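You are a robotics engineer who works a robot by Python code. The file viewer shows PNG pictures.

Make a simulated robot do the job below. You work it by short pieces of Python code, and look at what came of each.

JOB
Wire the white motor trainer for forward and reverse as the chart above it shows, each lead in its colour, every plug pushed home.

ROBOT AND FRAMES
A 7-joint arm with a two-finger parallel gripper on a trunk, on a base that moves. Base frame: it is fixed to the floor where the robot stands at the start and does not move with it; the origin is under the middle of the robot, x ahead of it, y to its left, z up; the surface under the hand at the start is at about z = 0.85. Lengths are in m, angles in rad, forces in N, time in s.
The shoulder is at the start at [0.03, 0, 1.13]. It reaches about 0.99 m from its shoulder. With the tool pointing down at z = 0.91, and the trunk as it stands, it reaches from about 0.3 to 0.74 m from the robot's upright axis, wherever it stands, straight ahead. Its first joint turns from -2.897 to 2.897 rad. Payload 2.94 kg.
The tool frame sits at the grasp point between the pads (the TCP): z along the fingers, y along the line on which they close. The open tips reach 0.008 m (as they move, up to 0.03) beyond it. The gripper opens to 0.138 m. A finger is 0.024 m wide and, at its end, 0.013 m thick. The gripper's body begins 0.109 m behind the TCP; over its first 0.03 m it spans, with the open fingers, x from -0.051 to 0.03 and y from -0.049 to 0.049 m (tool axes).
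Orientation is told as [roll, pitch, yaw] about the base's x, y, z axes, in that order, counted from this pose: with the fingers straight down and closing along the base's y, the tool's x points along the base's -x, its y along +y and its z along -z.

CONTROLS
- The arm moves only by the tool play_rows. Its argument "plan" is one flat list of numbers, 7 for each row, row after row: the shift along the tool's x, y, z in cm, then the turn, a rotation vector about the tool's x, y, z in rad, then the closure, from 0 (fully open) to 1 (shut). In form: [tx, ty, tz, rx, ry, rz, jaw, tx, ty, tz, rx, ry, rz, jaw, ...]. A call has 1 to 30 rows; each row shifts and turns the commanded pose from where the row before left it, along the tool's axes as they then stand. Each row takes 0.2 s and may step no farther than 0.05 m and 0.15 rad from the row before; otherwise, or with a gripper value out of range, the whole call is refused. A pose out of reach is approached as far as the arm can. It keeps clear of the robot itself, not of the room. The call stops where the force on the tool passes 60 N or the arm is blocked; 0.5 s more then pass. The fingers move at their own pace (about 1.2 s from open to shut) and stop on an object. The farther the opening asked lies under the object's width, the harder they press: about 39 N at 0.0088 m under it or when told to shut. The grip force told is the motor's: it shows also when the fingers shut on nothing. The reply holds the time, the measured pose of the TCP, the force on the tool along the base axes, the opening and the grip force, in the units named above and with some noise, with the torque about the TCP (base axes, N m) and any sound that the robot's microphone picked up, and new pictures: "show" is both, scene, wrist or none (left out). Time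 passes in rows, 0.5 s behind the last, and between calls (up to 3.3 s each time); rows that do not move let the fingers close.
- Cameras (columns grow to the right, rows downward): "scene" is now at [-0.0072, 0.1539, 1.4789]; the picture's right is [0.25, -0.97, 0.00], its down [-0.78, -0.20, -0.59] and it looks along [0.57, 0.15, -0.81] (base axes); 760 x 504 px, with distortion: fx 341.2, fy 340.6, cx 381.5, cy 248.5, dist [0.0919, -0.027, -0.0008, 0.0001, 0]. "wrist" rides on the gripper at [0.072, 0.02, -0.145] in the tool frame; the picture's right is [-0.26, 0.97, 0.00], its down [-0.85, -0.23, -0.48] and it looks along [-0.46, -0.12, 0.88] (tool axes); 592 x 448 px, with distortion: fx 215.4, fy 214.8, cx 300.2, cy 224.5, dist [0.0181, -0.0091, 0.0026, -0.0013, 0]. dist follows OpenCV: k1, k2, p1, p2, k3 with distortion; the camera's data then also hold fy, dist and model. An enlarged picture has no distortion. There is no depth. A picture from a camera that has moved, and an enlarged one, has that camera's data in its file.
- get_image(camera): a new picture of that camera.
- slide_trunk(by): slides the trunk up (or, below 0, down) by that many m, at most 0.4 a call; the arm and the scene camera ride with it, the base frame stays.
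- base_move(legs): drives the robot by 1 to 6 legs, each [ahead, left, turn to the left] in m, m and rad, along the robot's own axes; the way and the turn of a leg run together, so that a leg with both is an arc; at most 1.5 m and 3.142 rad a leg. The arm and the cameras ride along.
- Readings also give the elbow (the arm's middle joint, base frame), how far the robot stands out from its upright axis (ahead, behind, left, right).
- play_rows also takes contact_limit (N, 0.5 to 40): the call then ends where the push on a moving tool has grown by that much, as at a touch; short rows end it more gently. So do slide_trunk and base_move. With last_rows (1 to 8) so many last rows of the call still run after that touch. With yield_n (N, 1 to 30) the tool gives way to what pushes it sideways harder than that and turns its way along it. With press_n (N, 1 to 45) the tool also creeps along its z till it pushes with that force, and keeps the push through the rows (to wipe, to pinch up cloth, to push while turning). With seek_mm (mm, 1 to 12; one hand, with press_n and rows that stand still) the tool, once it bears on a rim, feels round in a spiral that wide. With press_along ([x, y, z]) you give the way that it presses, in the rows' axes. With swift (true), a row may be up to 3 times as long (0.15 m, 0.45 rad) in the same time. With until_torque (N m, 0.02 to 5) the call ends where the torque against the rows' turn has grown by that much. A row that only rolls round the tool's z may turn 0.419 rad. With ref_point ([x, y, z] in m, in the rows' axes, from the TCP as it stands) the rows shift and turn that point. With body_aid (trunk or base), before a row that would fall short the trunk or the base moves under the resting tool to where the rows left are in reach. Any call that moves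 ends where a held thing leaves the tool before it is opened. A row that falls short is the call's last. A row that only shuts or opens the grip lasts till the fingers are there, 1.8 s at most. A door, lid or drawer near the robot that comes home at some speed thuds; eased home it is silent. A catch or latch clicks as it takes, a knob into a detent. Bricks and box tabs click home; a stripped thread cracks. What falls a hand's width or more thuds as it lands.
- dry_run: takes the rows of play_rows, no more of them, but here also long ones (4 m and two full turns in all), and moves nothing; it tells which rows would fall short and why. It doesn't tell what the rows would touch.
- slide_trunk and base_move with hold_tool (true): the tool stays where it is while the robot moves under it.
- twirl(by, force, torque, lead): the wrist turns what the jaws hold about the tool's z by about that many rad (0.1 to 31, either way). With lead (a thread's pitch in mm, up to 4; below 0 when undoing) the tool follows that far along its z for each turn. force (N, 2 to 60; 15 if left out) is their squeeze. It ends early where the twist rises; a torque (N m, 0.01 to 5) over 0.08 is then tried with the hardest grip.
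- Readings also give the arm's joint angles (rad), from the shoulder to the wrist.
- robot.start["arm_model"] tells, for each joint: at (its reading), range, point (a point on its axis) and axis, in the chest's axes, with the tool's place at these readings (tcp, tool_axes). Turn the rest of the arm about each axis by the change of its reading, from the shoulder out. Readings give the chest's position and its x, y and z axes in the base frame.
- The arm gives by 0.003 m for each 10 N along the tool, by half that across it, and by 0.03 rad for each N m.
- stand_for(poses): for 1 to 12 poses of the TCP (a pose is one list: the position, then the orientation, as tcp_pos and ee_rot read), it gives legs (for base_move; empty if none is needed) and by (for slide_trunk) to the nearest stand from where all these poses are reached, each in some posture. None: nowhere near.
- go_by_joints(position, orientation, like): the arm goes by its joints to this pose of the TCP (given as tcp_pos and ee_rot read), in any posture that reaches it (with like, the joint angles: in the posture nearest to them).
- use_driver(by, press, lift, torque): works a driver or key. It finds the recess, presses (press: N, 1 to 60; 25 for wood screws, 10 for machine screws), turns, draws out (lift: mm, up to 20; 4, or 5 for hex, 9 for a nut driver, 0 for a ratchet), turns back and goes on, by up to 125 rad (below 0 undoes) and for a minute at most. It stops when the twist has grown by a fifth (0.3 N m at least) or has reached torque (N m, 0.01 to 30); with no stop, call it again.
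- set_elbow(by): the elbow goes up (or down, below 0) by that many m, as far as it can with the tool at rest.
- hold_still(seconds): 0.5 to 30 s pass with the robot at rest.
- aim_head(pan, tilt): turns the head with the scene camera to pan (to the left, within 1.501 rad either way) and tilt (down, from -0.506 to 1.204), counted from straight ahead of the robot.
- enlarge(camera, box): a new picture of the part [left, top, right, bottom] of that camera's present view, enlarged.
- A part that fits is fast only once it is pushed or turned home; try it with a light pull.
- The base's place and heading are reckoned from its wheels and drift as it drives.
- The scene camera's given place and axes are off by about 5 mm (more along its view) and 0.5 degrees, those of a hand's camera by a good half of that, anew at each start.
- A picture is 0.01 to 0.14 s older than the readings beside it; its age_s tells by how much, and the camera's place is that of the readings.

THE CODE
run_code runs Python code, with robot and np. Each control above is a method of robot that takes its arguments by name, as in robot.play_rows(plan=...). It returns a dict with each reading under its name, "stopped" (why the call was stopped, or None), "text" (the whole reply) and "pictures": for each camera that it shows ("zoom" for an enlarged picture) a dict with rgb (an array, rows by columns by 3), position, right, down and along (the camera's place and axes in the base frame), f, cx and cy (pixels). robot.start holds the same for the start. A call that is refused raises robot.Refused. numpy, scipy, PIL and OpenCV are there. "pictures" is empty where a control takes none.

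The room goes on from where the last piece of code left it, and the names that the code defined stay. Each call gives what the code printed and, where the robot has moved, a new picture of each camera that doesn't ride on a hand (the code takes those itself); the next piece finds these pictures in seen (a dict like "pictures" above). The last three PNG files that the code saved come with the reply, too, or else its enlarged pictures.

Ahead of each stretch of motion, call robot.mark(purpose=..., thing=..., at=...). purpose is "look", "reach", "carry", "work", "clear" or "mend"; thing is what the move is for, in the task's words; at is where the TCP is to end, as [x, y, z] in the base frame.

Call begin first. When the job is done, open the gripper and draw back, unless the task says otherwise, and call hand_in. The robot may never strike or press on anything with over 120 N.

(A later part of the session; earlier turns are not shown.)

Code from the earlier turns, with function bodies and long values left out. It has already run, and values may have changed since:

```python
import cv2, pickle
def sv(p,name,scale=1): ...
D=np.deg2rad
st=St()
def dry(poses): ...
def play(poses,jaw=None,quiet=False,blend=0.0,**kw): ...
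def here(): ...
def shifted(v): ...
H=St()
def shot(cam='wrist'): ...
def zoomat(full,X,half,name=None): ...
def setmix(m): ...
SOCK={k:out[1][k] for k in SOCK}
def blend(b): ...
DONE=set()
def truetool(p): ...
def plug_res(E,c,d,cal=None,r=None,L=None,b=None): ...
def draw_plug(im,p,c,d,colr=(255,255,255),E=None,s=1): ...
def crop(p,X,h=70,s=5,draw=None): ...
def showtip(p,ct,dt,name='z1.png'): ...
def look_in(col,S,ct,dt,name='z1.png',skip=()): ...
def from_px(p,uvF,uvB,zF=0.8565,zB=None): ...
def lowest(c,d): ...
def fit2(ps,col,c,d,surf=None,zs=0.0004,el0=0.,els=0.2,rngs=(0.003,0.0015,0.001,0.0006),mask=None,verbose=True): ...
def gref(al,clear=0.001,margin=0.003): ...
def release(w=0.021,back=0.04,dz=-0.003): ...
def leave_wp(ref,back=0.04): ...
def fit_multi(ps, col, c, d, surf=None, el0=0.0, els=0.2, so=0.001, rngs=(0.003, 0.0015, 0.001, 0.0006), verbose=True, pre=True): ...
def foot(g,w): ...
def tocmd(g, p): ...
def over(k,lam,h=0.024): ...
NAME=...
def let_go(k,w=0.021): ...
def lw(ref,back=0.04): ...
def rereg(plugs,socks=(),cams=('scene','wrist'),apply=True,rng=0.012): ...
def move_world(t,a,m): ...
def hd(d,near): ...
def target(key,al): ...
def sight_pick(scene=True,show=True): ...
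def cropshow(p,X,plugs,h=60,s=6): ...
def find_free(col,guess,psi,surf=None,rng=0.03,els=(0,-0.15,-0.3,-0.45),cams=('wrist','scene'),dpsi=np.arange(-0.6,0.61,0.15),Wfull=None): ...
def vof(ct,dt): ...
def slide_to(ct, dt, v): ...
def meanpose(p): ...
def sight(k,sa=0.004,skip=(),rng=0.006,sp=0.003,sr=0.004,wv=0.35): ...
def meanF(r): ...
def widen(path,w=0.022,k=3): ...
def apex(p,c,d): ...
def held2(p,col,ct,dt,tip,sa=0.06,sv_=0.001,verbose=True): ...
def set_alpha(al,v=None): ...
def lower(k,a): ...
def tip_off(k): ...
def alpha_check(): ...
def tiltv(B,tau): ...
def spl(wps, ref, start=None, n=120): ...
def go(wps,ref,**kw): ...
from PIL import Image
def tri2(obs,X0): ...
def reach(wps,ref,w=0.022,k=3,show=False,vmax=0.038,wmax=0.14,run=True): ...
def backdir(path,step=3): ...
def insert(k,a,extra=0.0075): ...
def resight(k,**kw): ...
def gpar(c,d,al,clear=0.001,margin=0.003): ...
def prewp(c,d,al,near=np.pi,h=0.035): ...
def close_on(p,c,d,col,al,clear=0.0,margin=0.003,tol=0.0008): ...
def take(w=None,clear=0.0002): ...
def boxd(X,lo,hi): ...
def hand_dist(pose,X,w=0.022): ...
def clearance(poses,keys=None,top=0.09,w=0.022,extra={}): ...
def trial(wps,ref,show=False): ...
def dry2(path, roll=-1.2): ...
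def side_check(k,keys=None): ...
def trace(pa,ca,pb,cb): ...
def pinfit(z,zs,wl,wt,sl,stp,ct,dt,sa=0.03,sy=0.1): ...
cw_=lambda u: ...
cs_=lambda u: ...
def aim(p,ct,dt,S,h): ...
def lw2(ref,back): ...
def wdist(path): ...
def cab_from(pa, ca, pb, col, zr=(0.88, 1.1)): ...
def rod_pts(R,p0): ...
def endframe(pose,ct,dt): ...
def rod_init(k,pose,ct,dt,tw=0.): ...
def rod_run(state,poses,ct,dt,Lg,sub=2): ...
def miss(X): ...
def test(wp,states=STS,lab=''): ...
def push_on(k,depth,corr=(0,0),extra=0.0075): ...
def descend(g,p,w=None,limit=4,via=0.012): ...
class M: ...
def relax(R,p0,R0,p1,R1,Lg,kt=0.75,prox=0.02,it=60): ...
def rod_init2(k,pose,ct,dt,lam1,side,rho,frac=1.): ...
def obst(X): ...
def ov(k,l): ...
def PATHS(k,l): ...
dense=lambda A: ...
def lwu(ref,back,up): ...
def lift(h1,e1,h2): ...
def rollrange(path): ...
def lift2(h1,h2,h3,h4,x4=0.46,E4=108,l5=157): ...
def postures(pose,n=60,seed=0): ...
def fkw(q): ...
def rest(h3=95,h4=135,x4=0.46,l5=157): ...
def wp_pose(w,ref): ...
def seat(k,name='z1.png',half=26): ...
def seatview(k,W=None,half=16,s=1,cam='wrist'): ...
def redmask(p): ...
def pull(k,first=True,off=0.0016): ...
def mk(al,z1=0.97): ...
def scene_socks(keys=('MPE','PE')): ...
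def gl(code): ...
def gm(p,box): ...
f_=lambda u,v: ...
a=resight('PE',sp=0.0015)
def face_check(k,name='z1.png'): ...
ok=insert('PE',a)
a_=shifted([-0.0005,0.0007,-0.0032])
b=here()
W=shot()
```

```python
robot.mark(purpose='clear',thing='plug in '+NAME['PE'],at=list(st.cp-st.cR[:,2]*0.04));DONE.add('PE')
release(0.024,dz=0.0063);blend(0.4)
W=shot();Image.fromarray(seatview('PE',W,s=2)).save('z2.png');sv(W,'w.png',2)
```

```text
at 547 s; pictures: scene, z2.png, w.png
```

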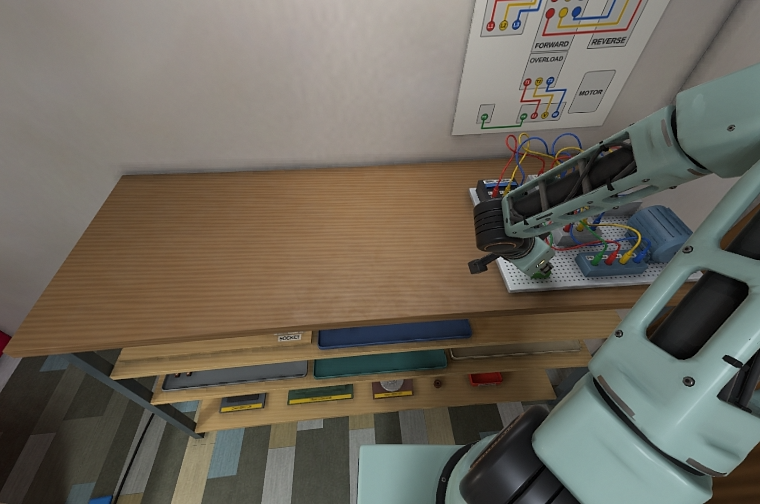

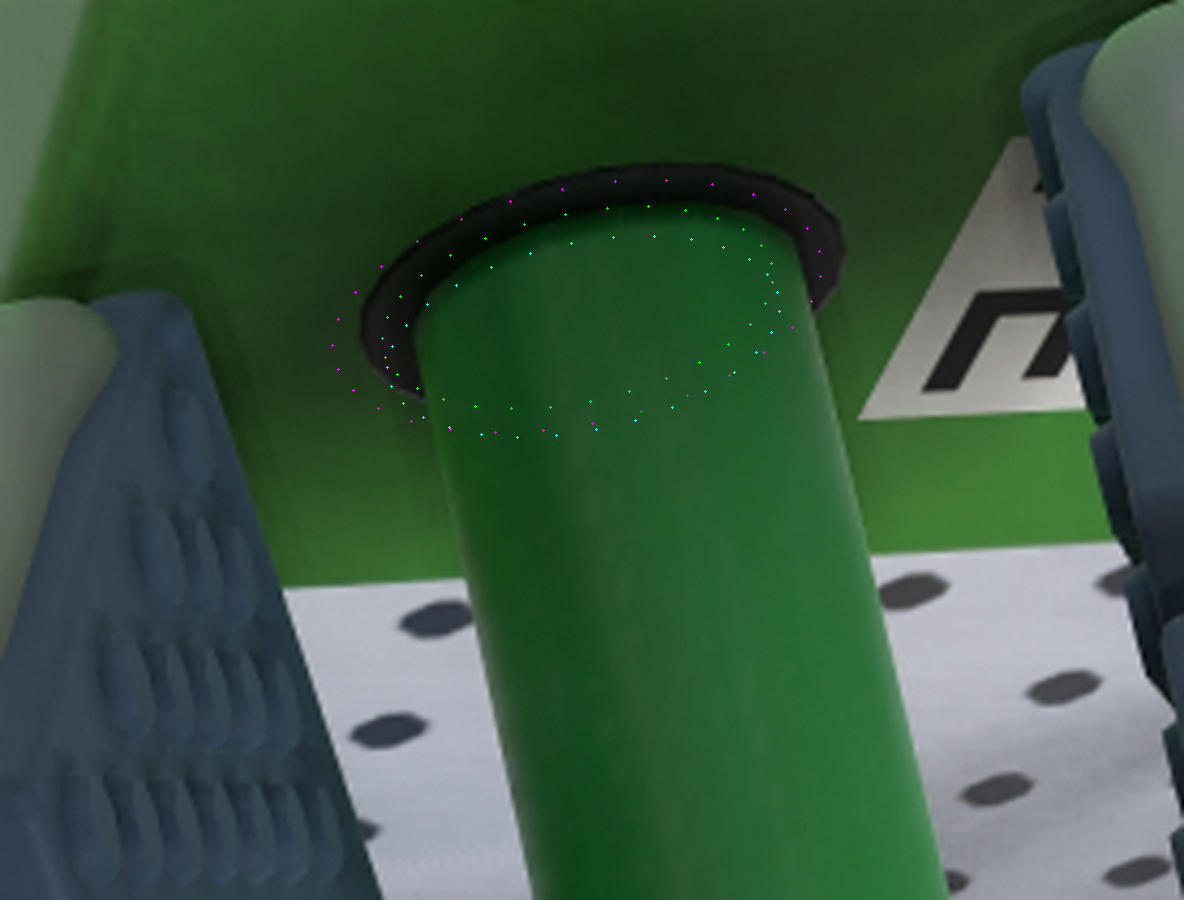

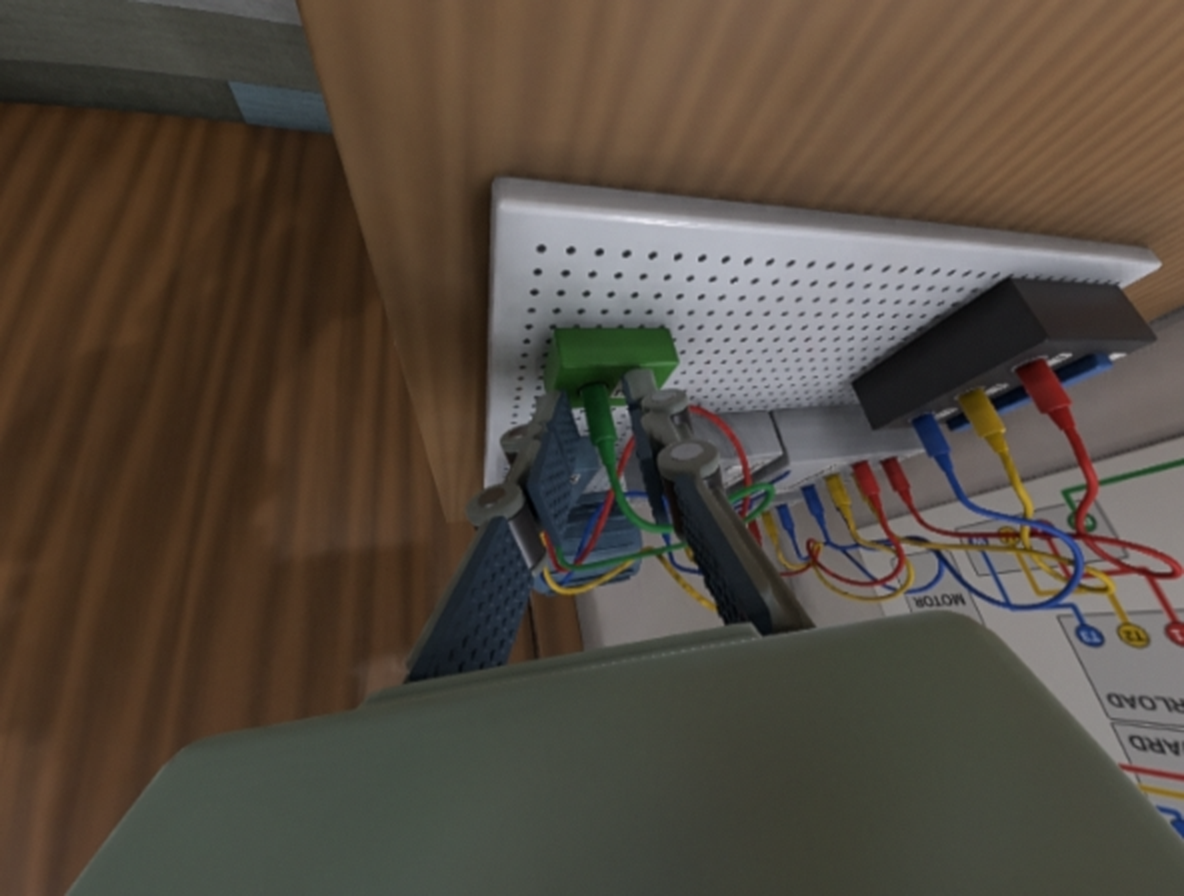

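```python
W=shot()
def tile(W,keys,half=10,nc=3,s=0.66):
    ims=[]
    for k in keys:
        z=zoomat(W,SOCK[k]+[0,0,0.004],half);im=cv2.resize(z['rgb'],(390,296),interpolation=cv2.INTER_AREA).copy()
        cv2.putText(im,k,(5,22),cv2.FONT_HERSHEY_SIMPLEX,0.7,(255,255,255),2);ims.append(im)
    while len(ims)%nc:ims.append(np.zeros_like(ims[0]))
    return Image.fromarray(np.vstack([np.hstack(ims[i:i+nc]) for i in range(0,len(ims),nc)]))
tile(W,['L1','L2','L3','F1b','F3b','F5b','F1a'],half=16).save('z1.png')
print({k:np.round(v,3).tolist() for k,v in SOCK.items()})
ref=H.ct
for end in ([0.33,-0.13,1.05,D(172),D(128)],[0.36,-0.16,1.08,D(170),D(122)]):
    wps=[lwu(ref,0.04,0.0),[0.325,-0.025,1.0,D(135),D(126)],end]
    path=trial(wps,ref);print(wdist(path));print(dry2(path,roll=-0.5));clearance(path[2:],top=0.13,w=0.06)
```

```text
{'L1': [0.573, 0.028, 0.903], 'L2': [0.575, -0.002, 0.903], 'L3': [0.578, -0.032, 0.903], 'F1a': [0.632, -0.099, 0.909], 'F3a': [0.634, -0.129, 0.909], 'F5a': [0.637, -0.159, 0.909], 'F1b': [0.602, -0.101, 0.909], 'F3b': [0.604, -0.131, 0.909], 'F5b': [0.607, -0.161, 0.909], 'T1': [0.454, -0.114, 0.901], 'T2': [0.457, -0.144, 0.901], 'T3': [0.459, -0.174, 0.901], 'MPE': [0.362, -0.144, 0.89], 'U': [0.365, -0.173, 0.89], 'V': [0.367, -0.203, 0.89], 'W': [0.37, -0.233, 0.89], 'R1': [0.643, -0.236, 0.909], 'R3': [0.645, -0.266, 0.909], 'R5': [0.648, -0.296, 0.909], 'PE': [0.359, -0.03, 0.884]}
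rows 10 dry: every row is in reach
[0.32 0.31 0.31 0.31 0.31 0.32 0.34 0.36 0.38 0.4 ]
(10, 'every row is in reach')
clear {'PE': (18.3, 1, 'finger')}
rows 10 dry: every row is in reach
[0.32 0.31 0.3  0.31 0.32 0.35 0.38 0.42 0.45 0.47]
(10, 'every row is in reach')
clear {'PE': (18.2, 1, 'finger')}
at 547 s; pictures: scene, z1.png
```

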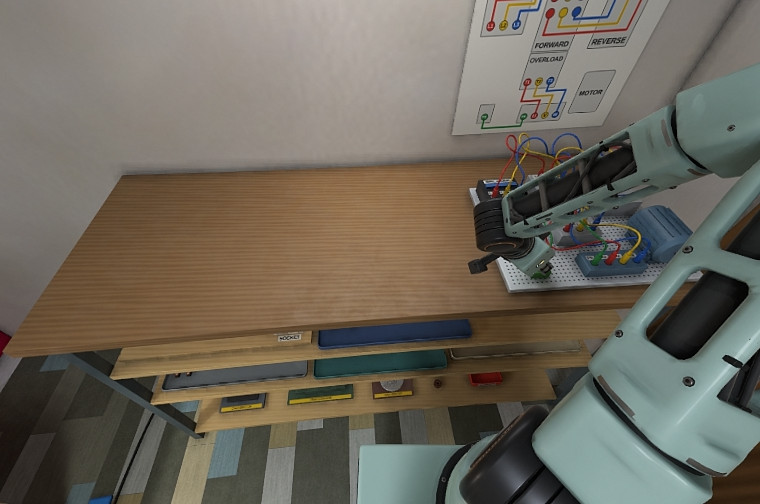

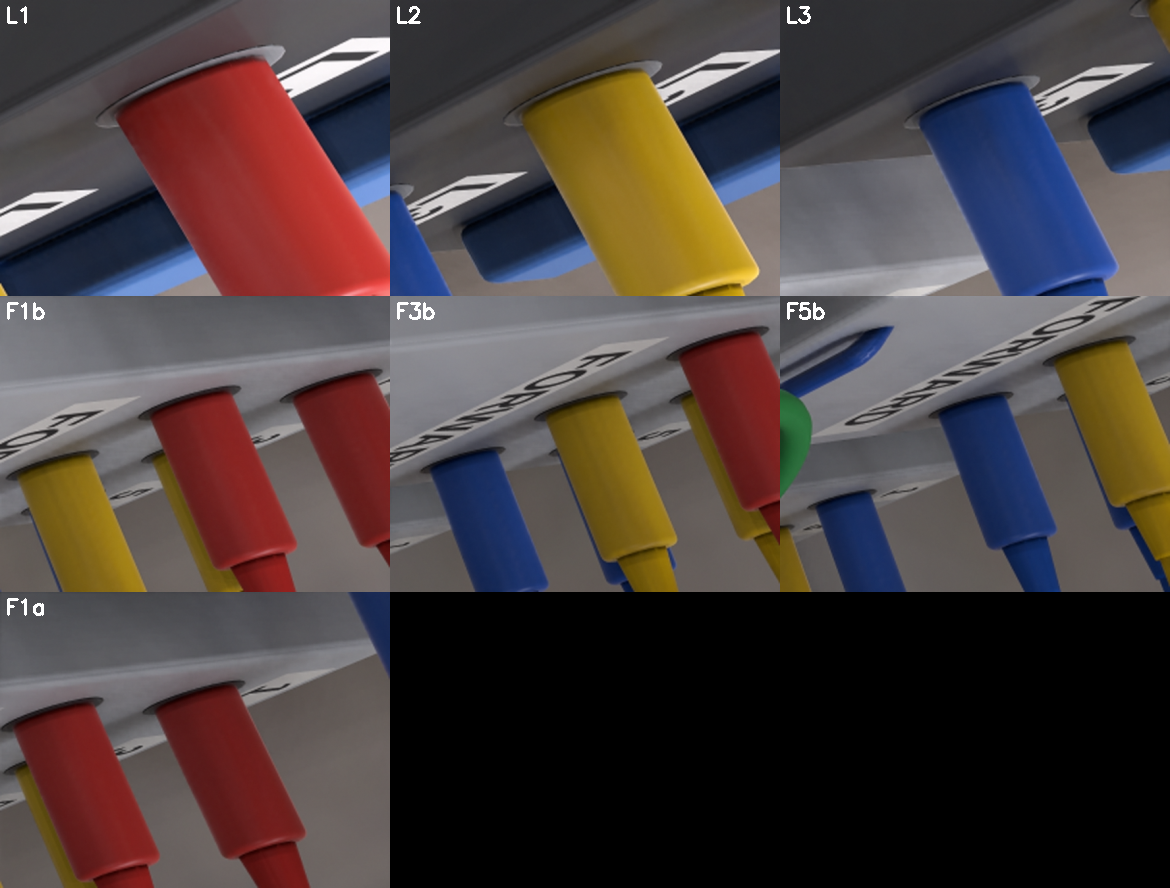

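```python
z=zoomat(W,SOCK['R3']+[0,0,0.008],20);sv(z,'z1.png',2)
```

```text
at 547 s; pictures: z1.png
```

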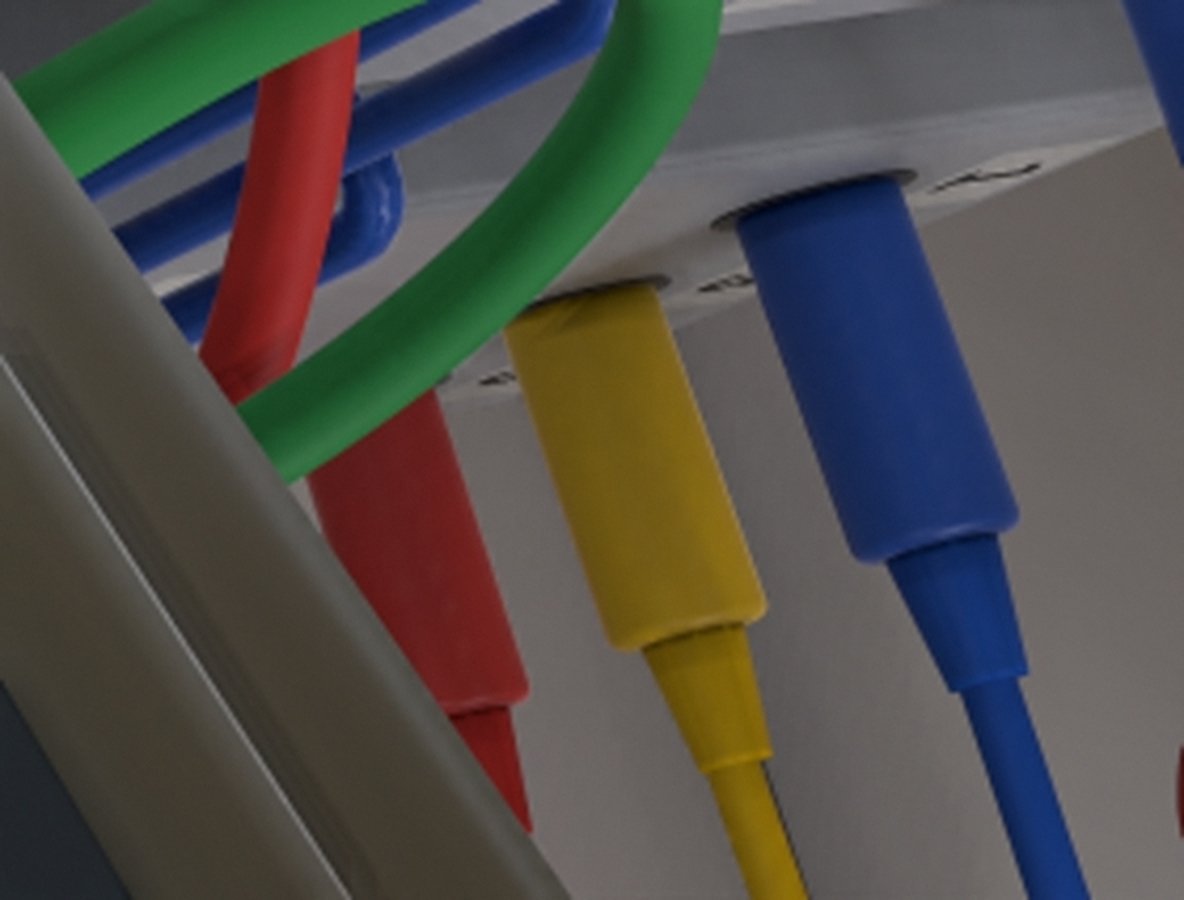

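```python
b=here();ds=[0.012,0.035,0.065,0.10,0.135,0.16,0.175,0.18]
path=[(b[0]-b[1][:,2]*x+np.array([0,0,max(0,x-0.035)*0.25]),b[1]) for x in ds]
print(wdist(path));t_=dry(path)['text']
if t_.startswith('every'):
    robot.mark(purpose='clear',thing='motor trainer',at=list(path[-1][0]))
    j=st.jaw;r=play(path,[j,j,0.65,0.48,0.32,0.16,0.0,0.0])
    W=shot();S=shot('scene');sv(W,'w.png',2)
    z=zoomat(W,np.array([0.48,-0.13,0.92]),130);sv(z,'z1.png',2)
    z=zoomat(S,np.array([0.48,-0.13,0.92]),130);sv(z,'z2.png',1.6)
```

```text
[0.32 0.31 0.31 0.3  0.31 0.31 0.32 0.32]
dry: every row is in reach
t 549.4 stop: None | p [0.2834, 0.0912, 1.0843] rpy [0.021, -0.735, -1.042] F [-0.1, -0.8, 0.4] M [0.03, -0.01, 0.01] w 0.1374 gf 0.1 q [1.634, 0.365, 2.04, 2.417, -1.208, 1.185, 2.126]
   > joints allow a turn about the tool's z of: [0.873, -5.236]
   err [-1.1 -1.  -0.4] [ 0.001  -0.0003  0.0027]
at 549 s; pictures: scene, w.png, z1.png, z2.png
```

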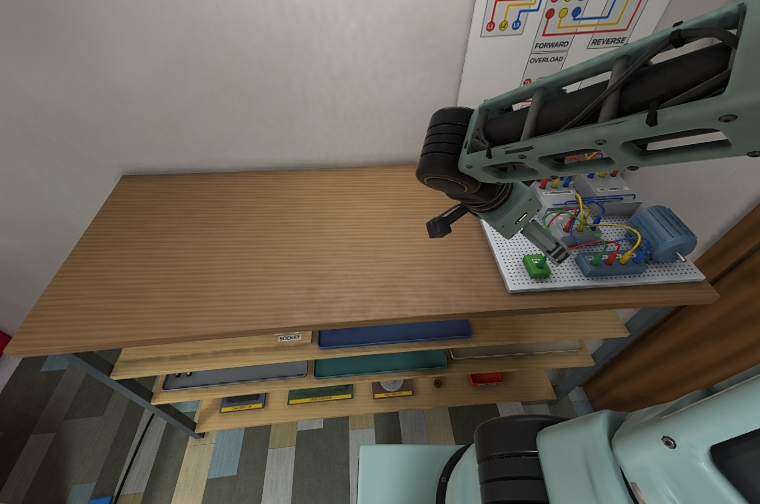

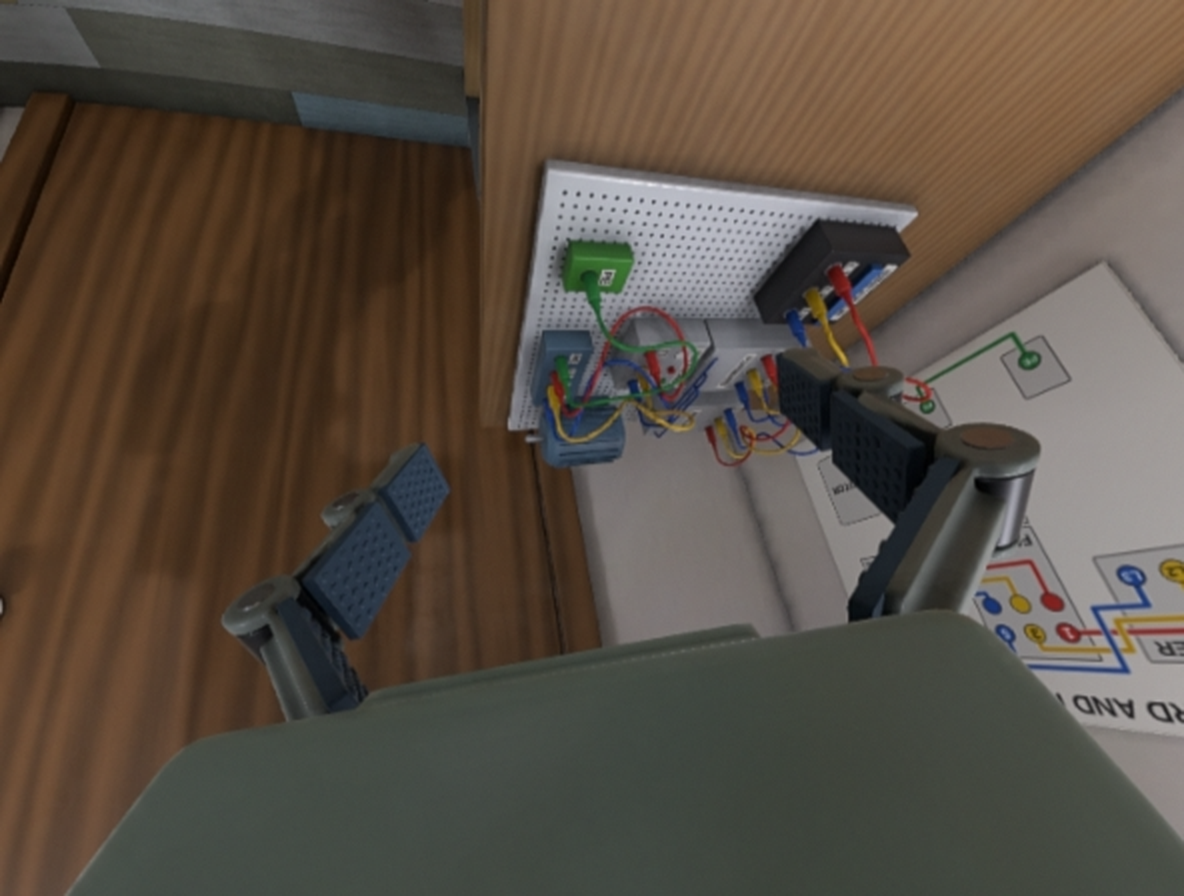

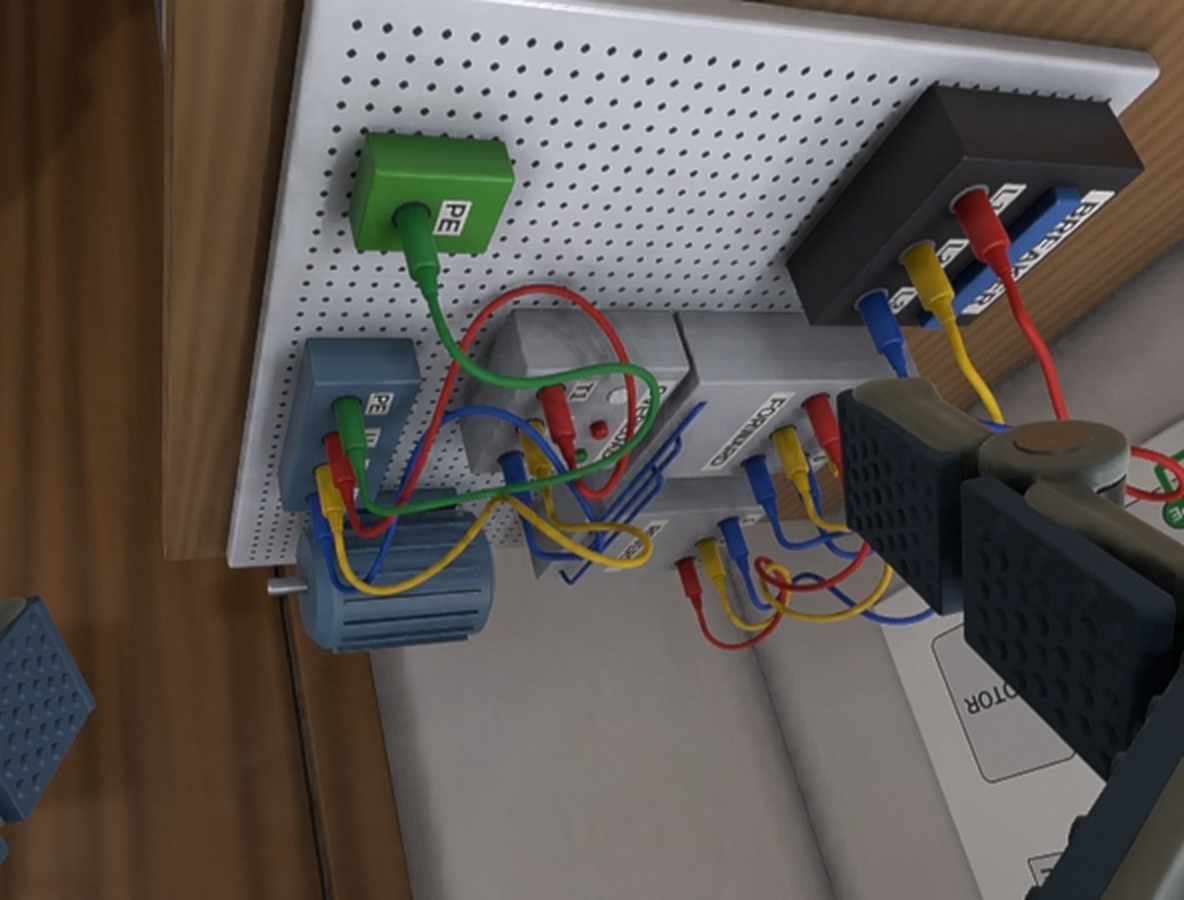

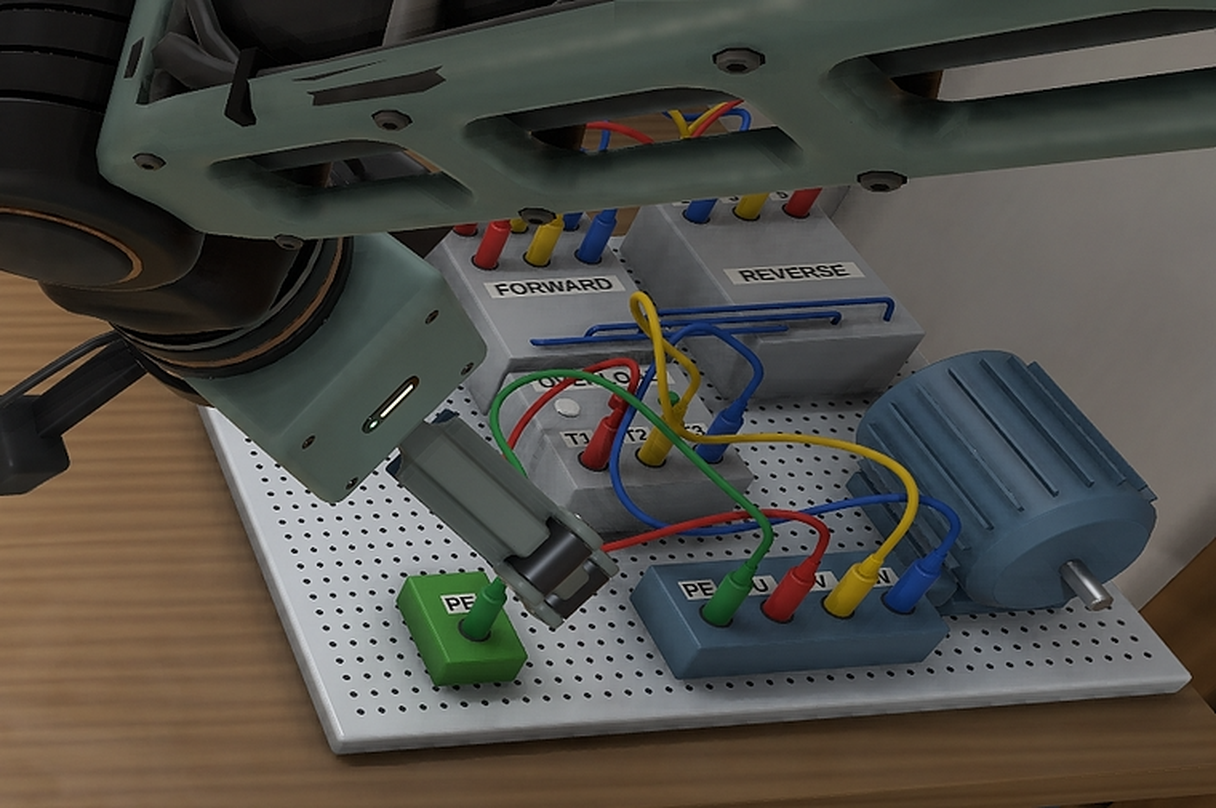

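```python
W=shot();S=shot('scene')
tile(W,['T1','T2','T3','MPE','U','V','R1','R3','R5'],half=14).save('z1.png')
za_=zoomat(S,SOCK['U']+[0,-0.015,0.008],40);zb_=zoomat(S,SOCK['T2']+[0,0,0.008],40)
Image.fromarray(np.vstack([za_['rgb'],zb_['rgb']])).save('z2.png')
```

```text
at 549 s; pictures: z1.png, z2.png
```

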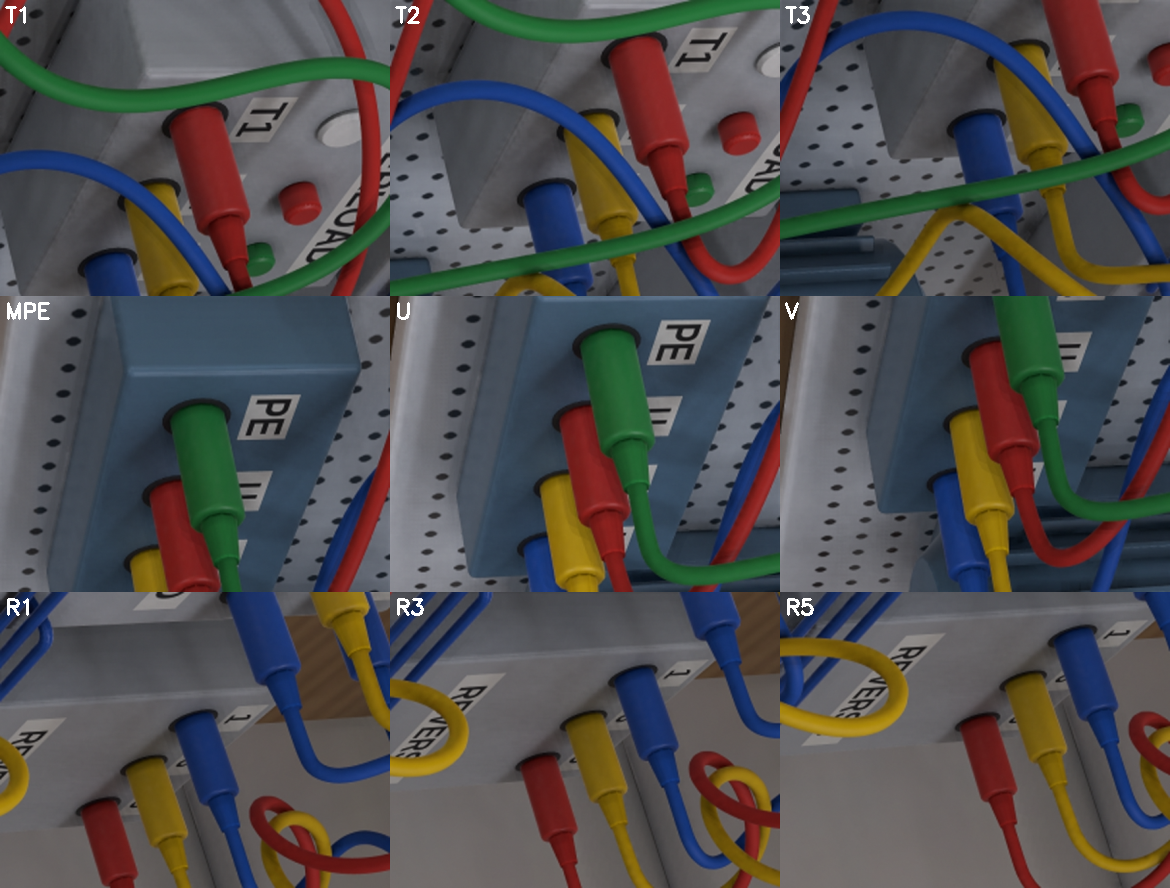

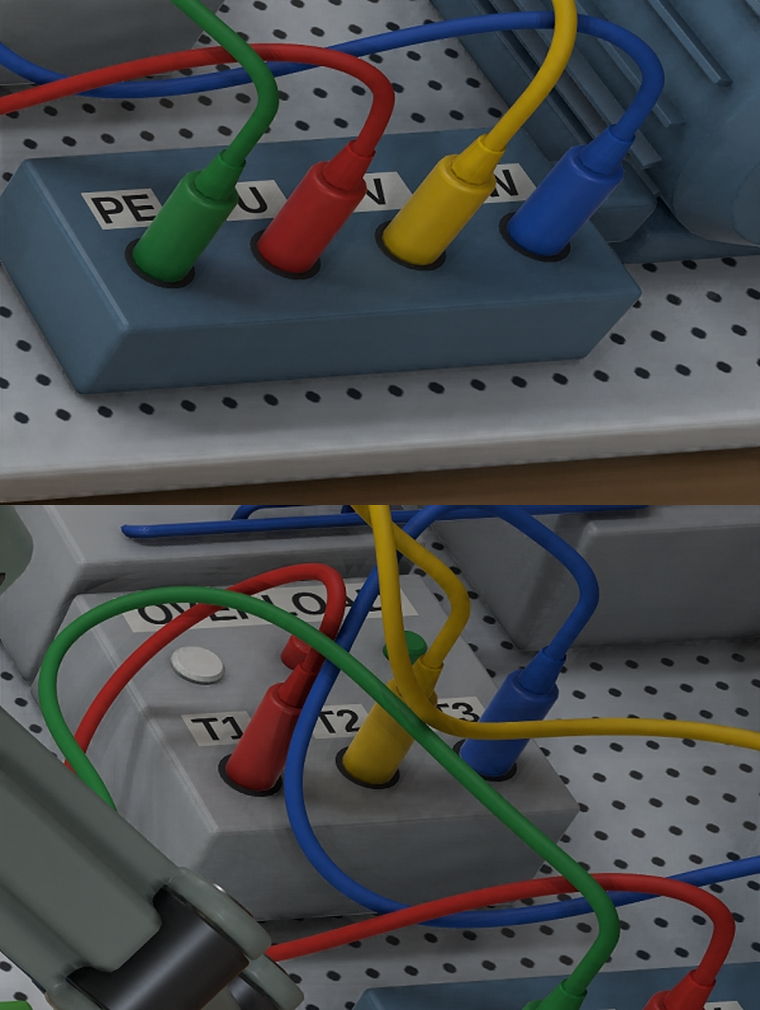

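Request:
hand_in()

```text
Handed in.
```

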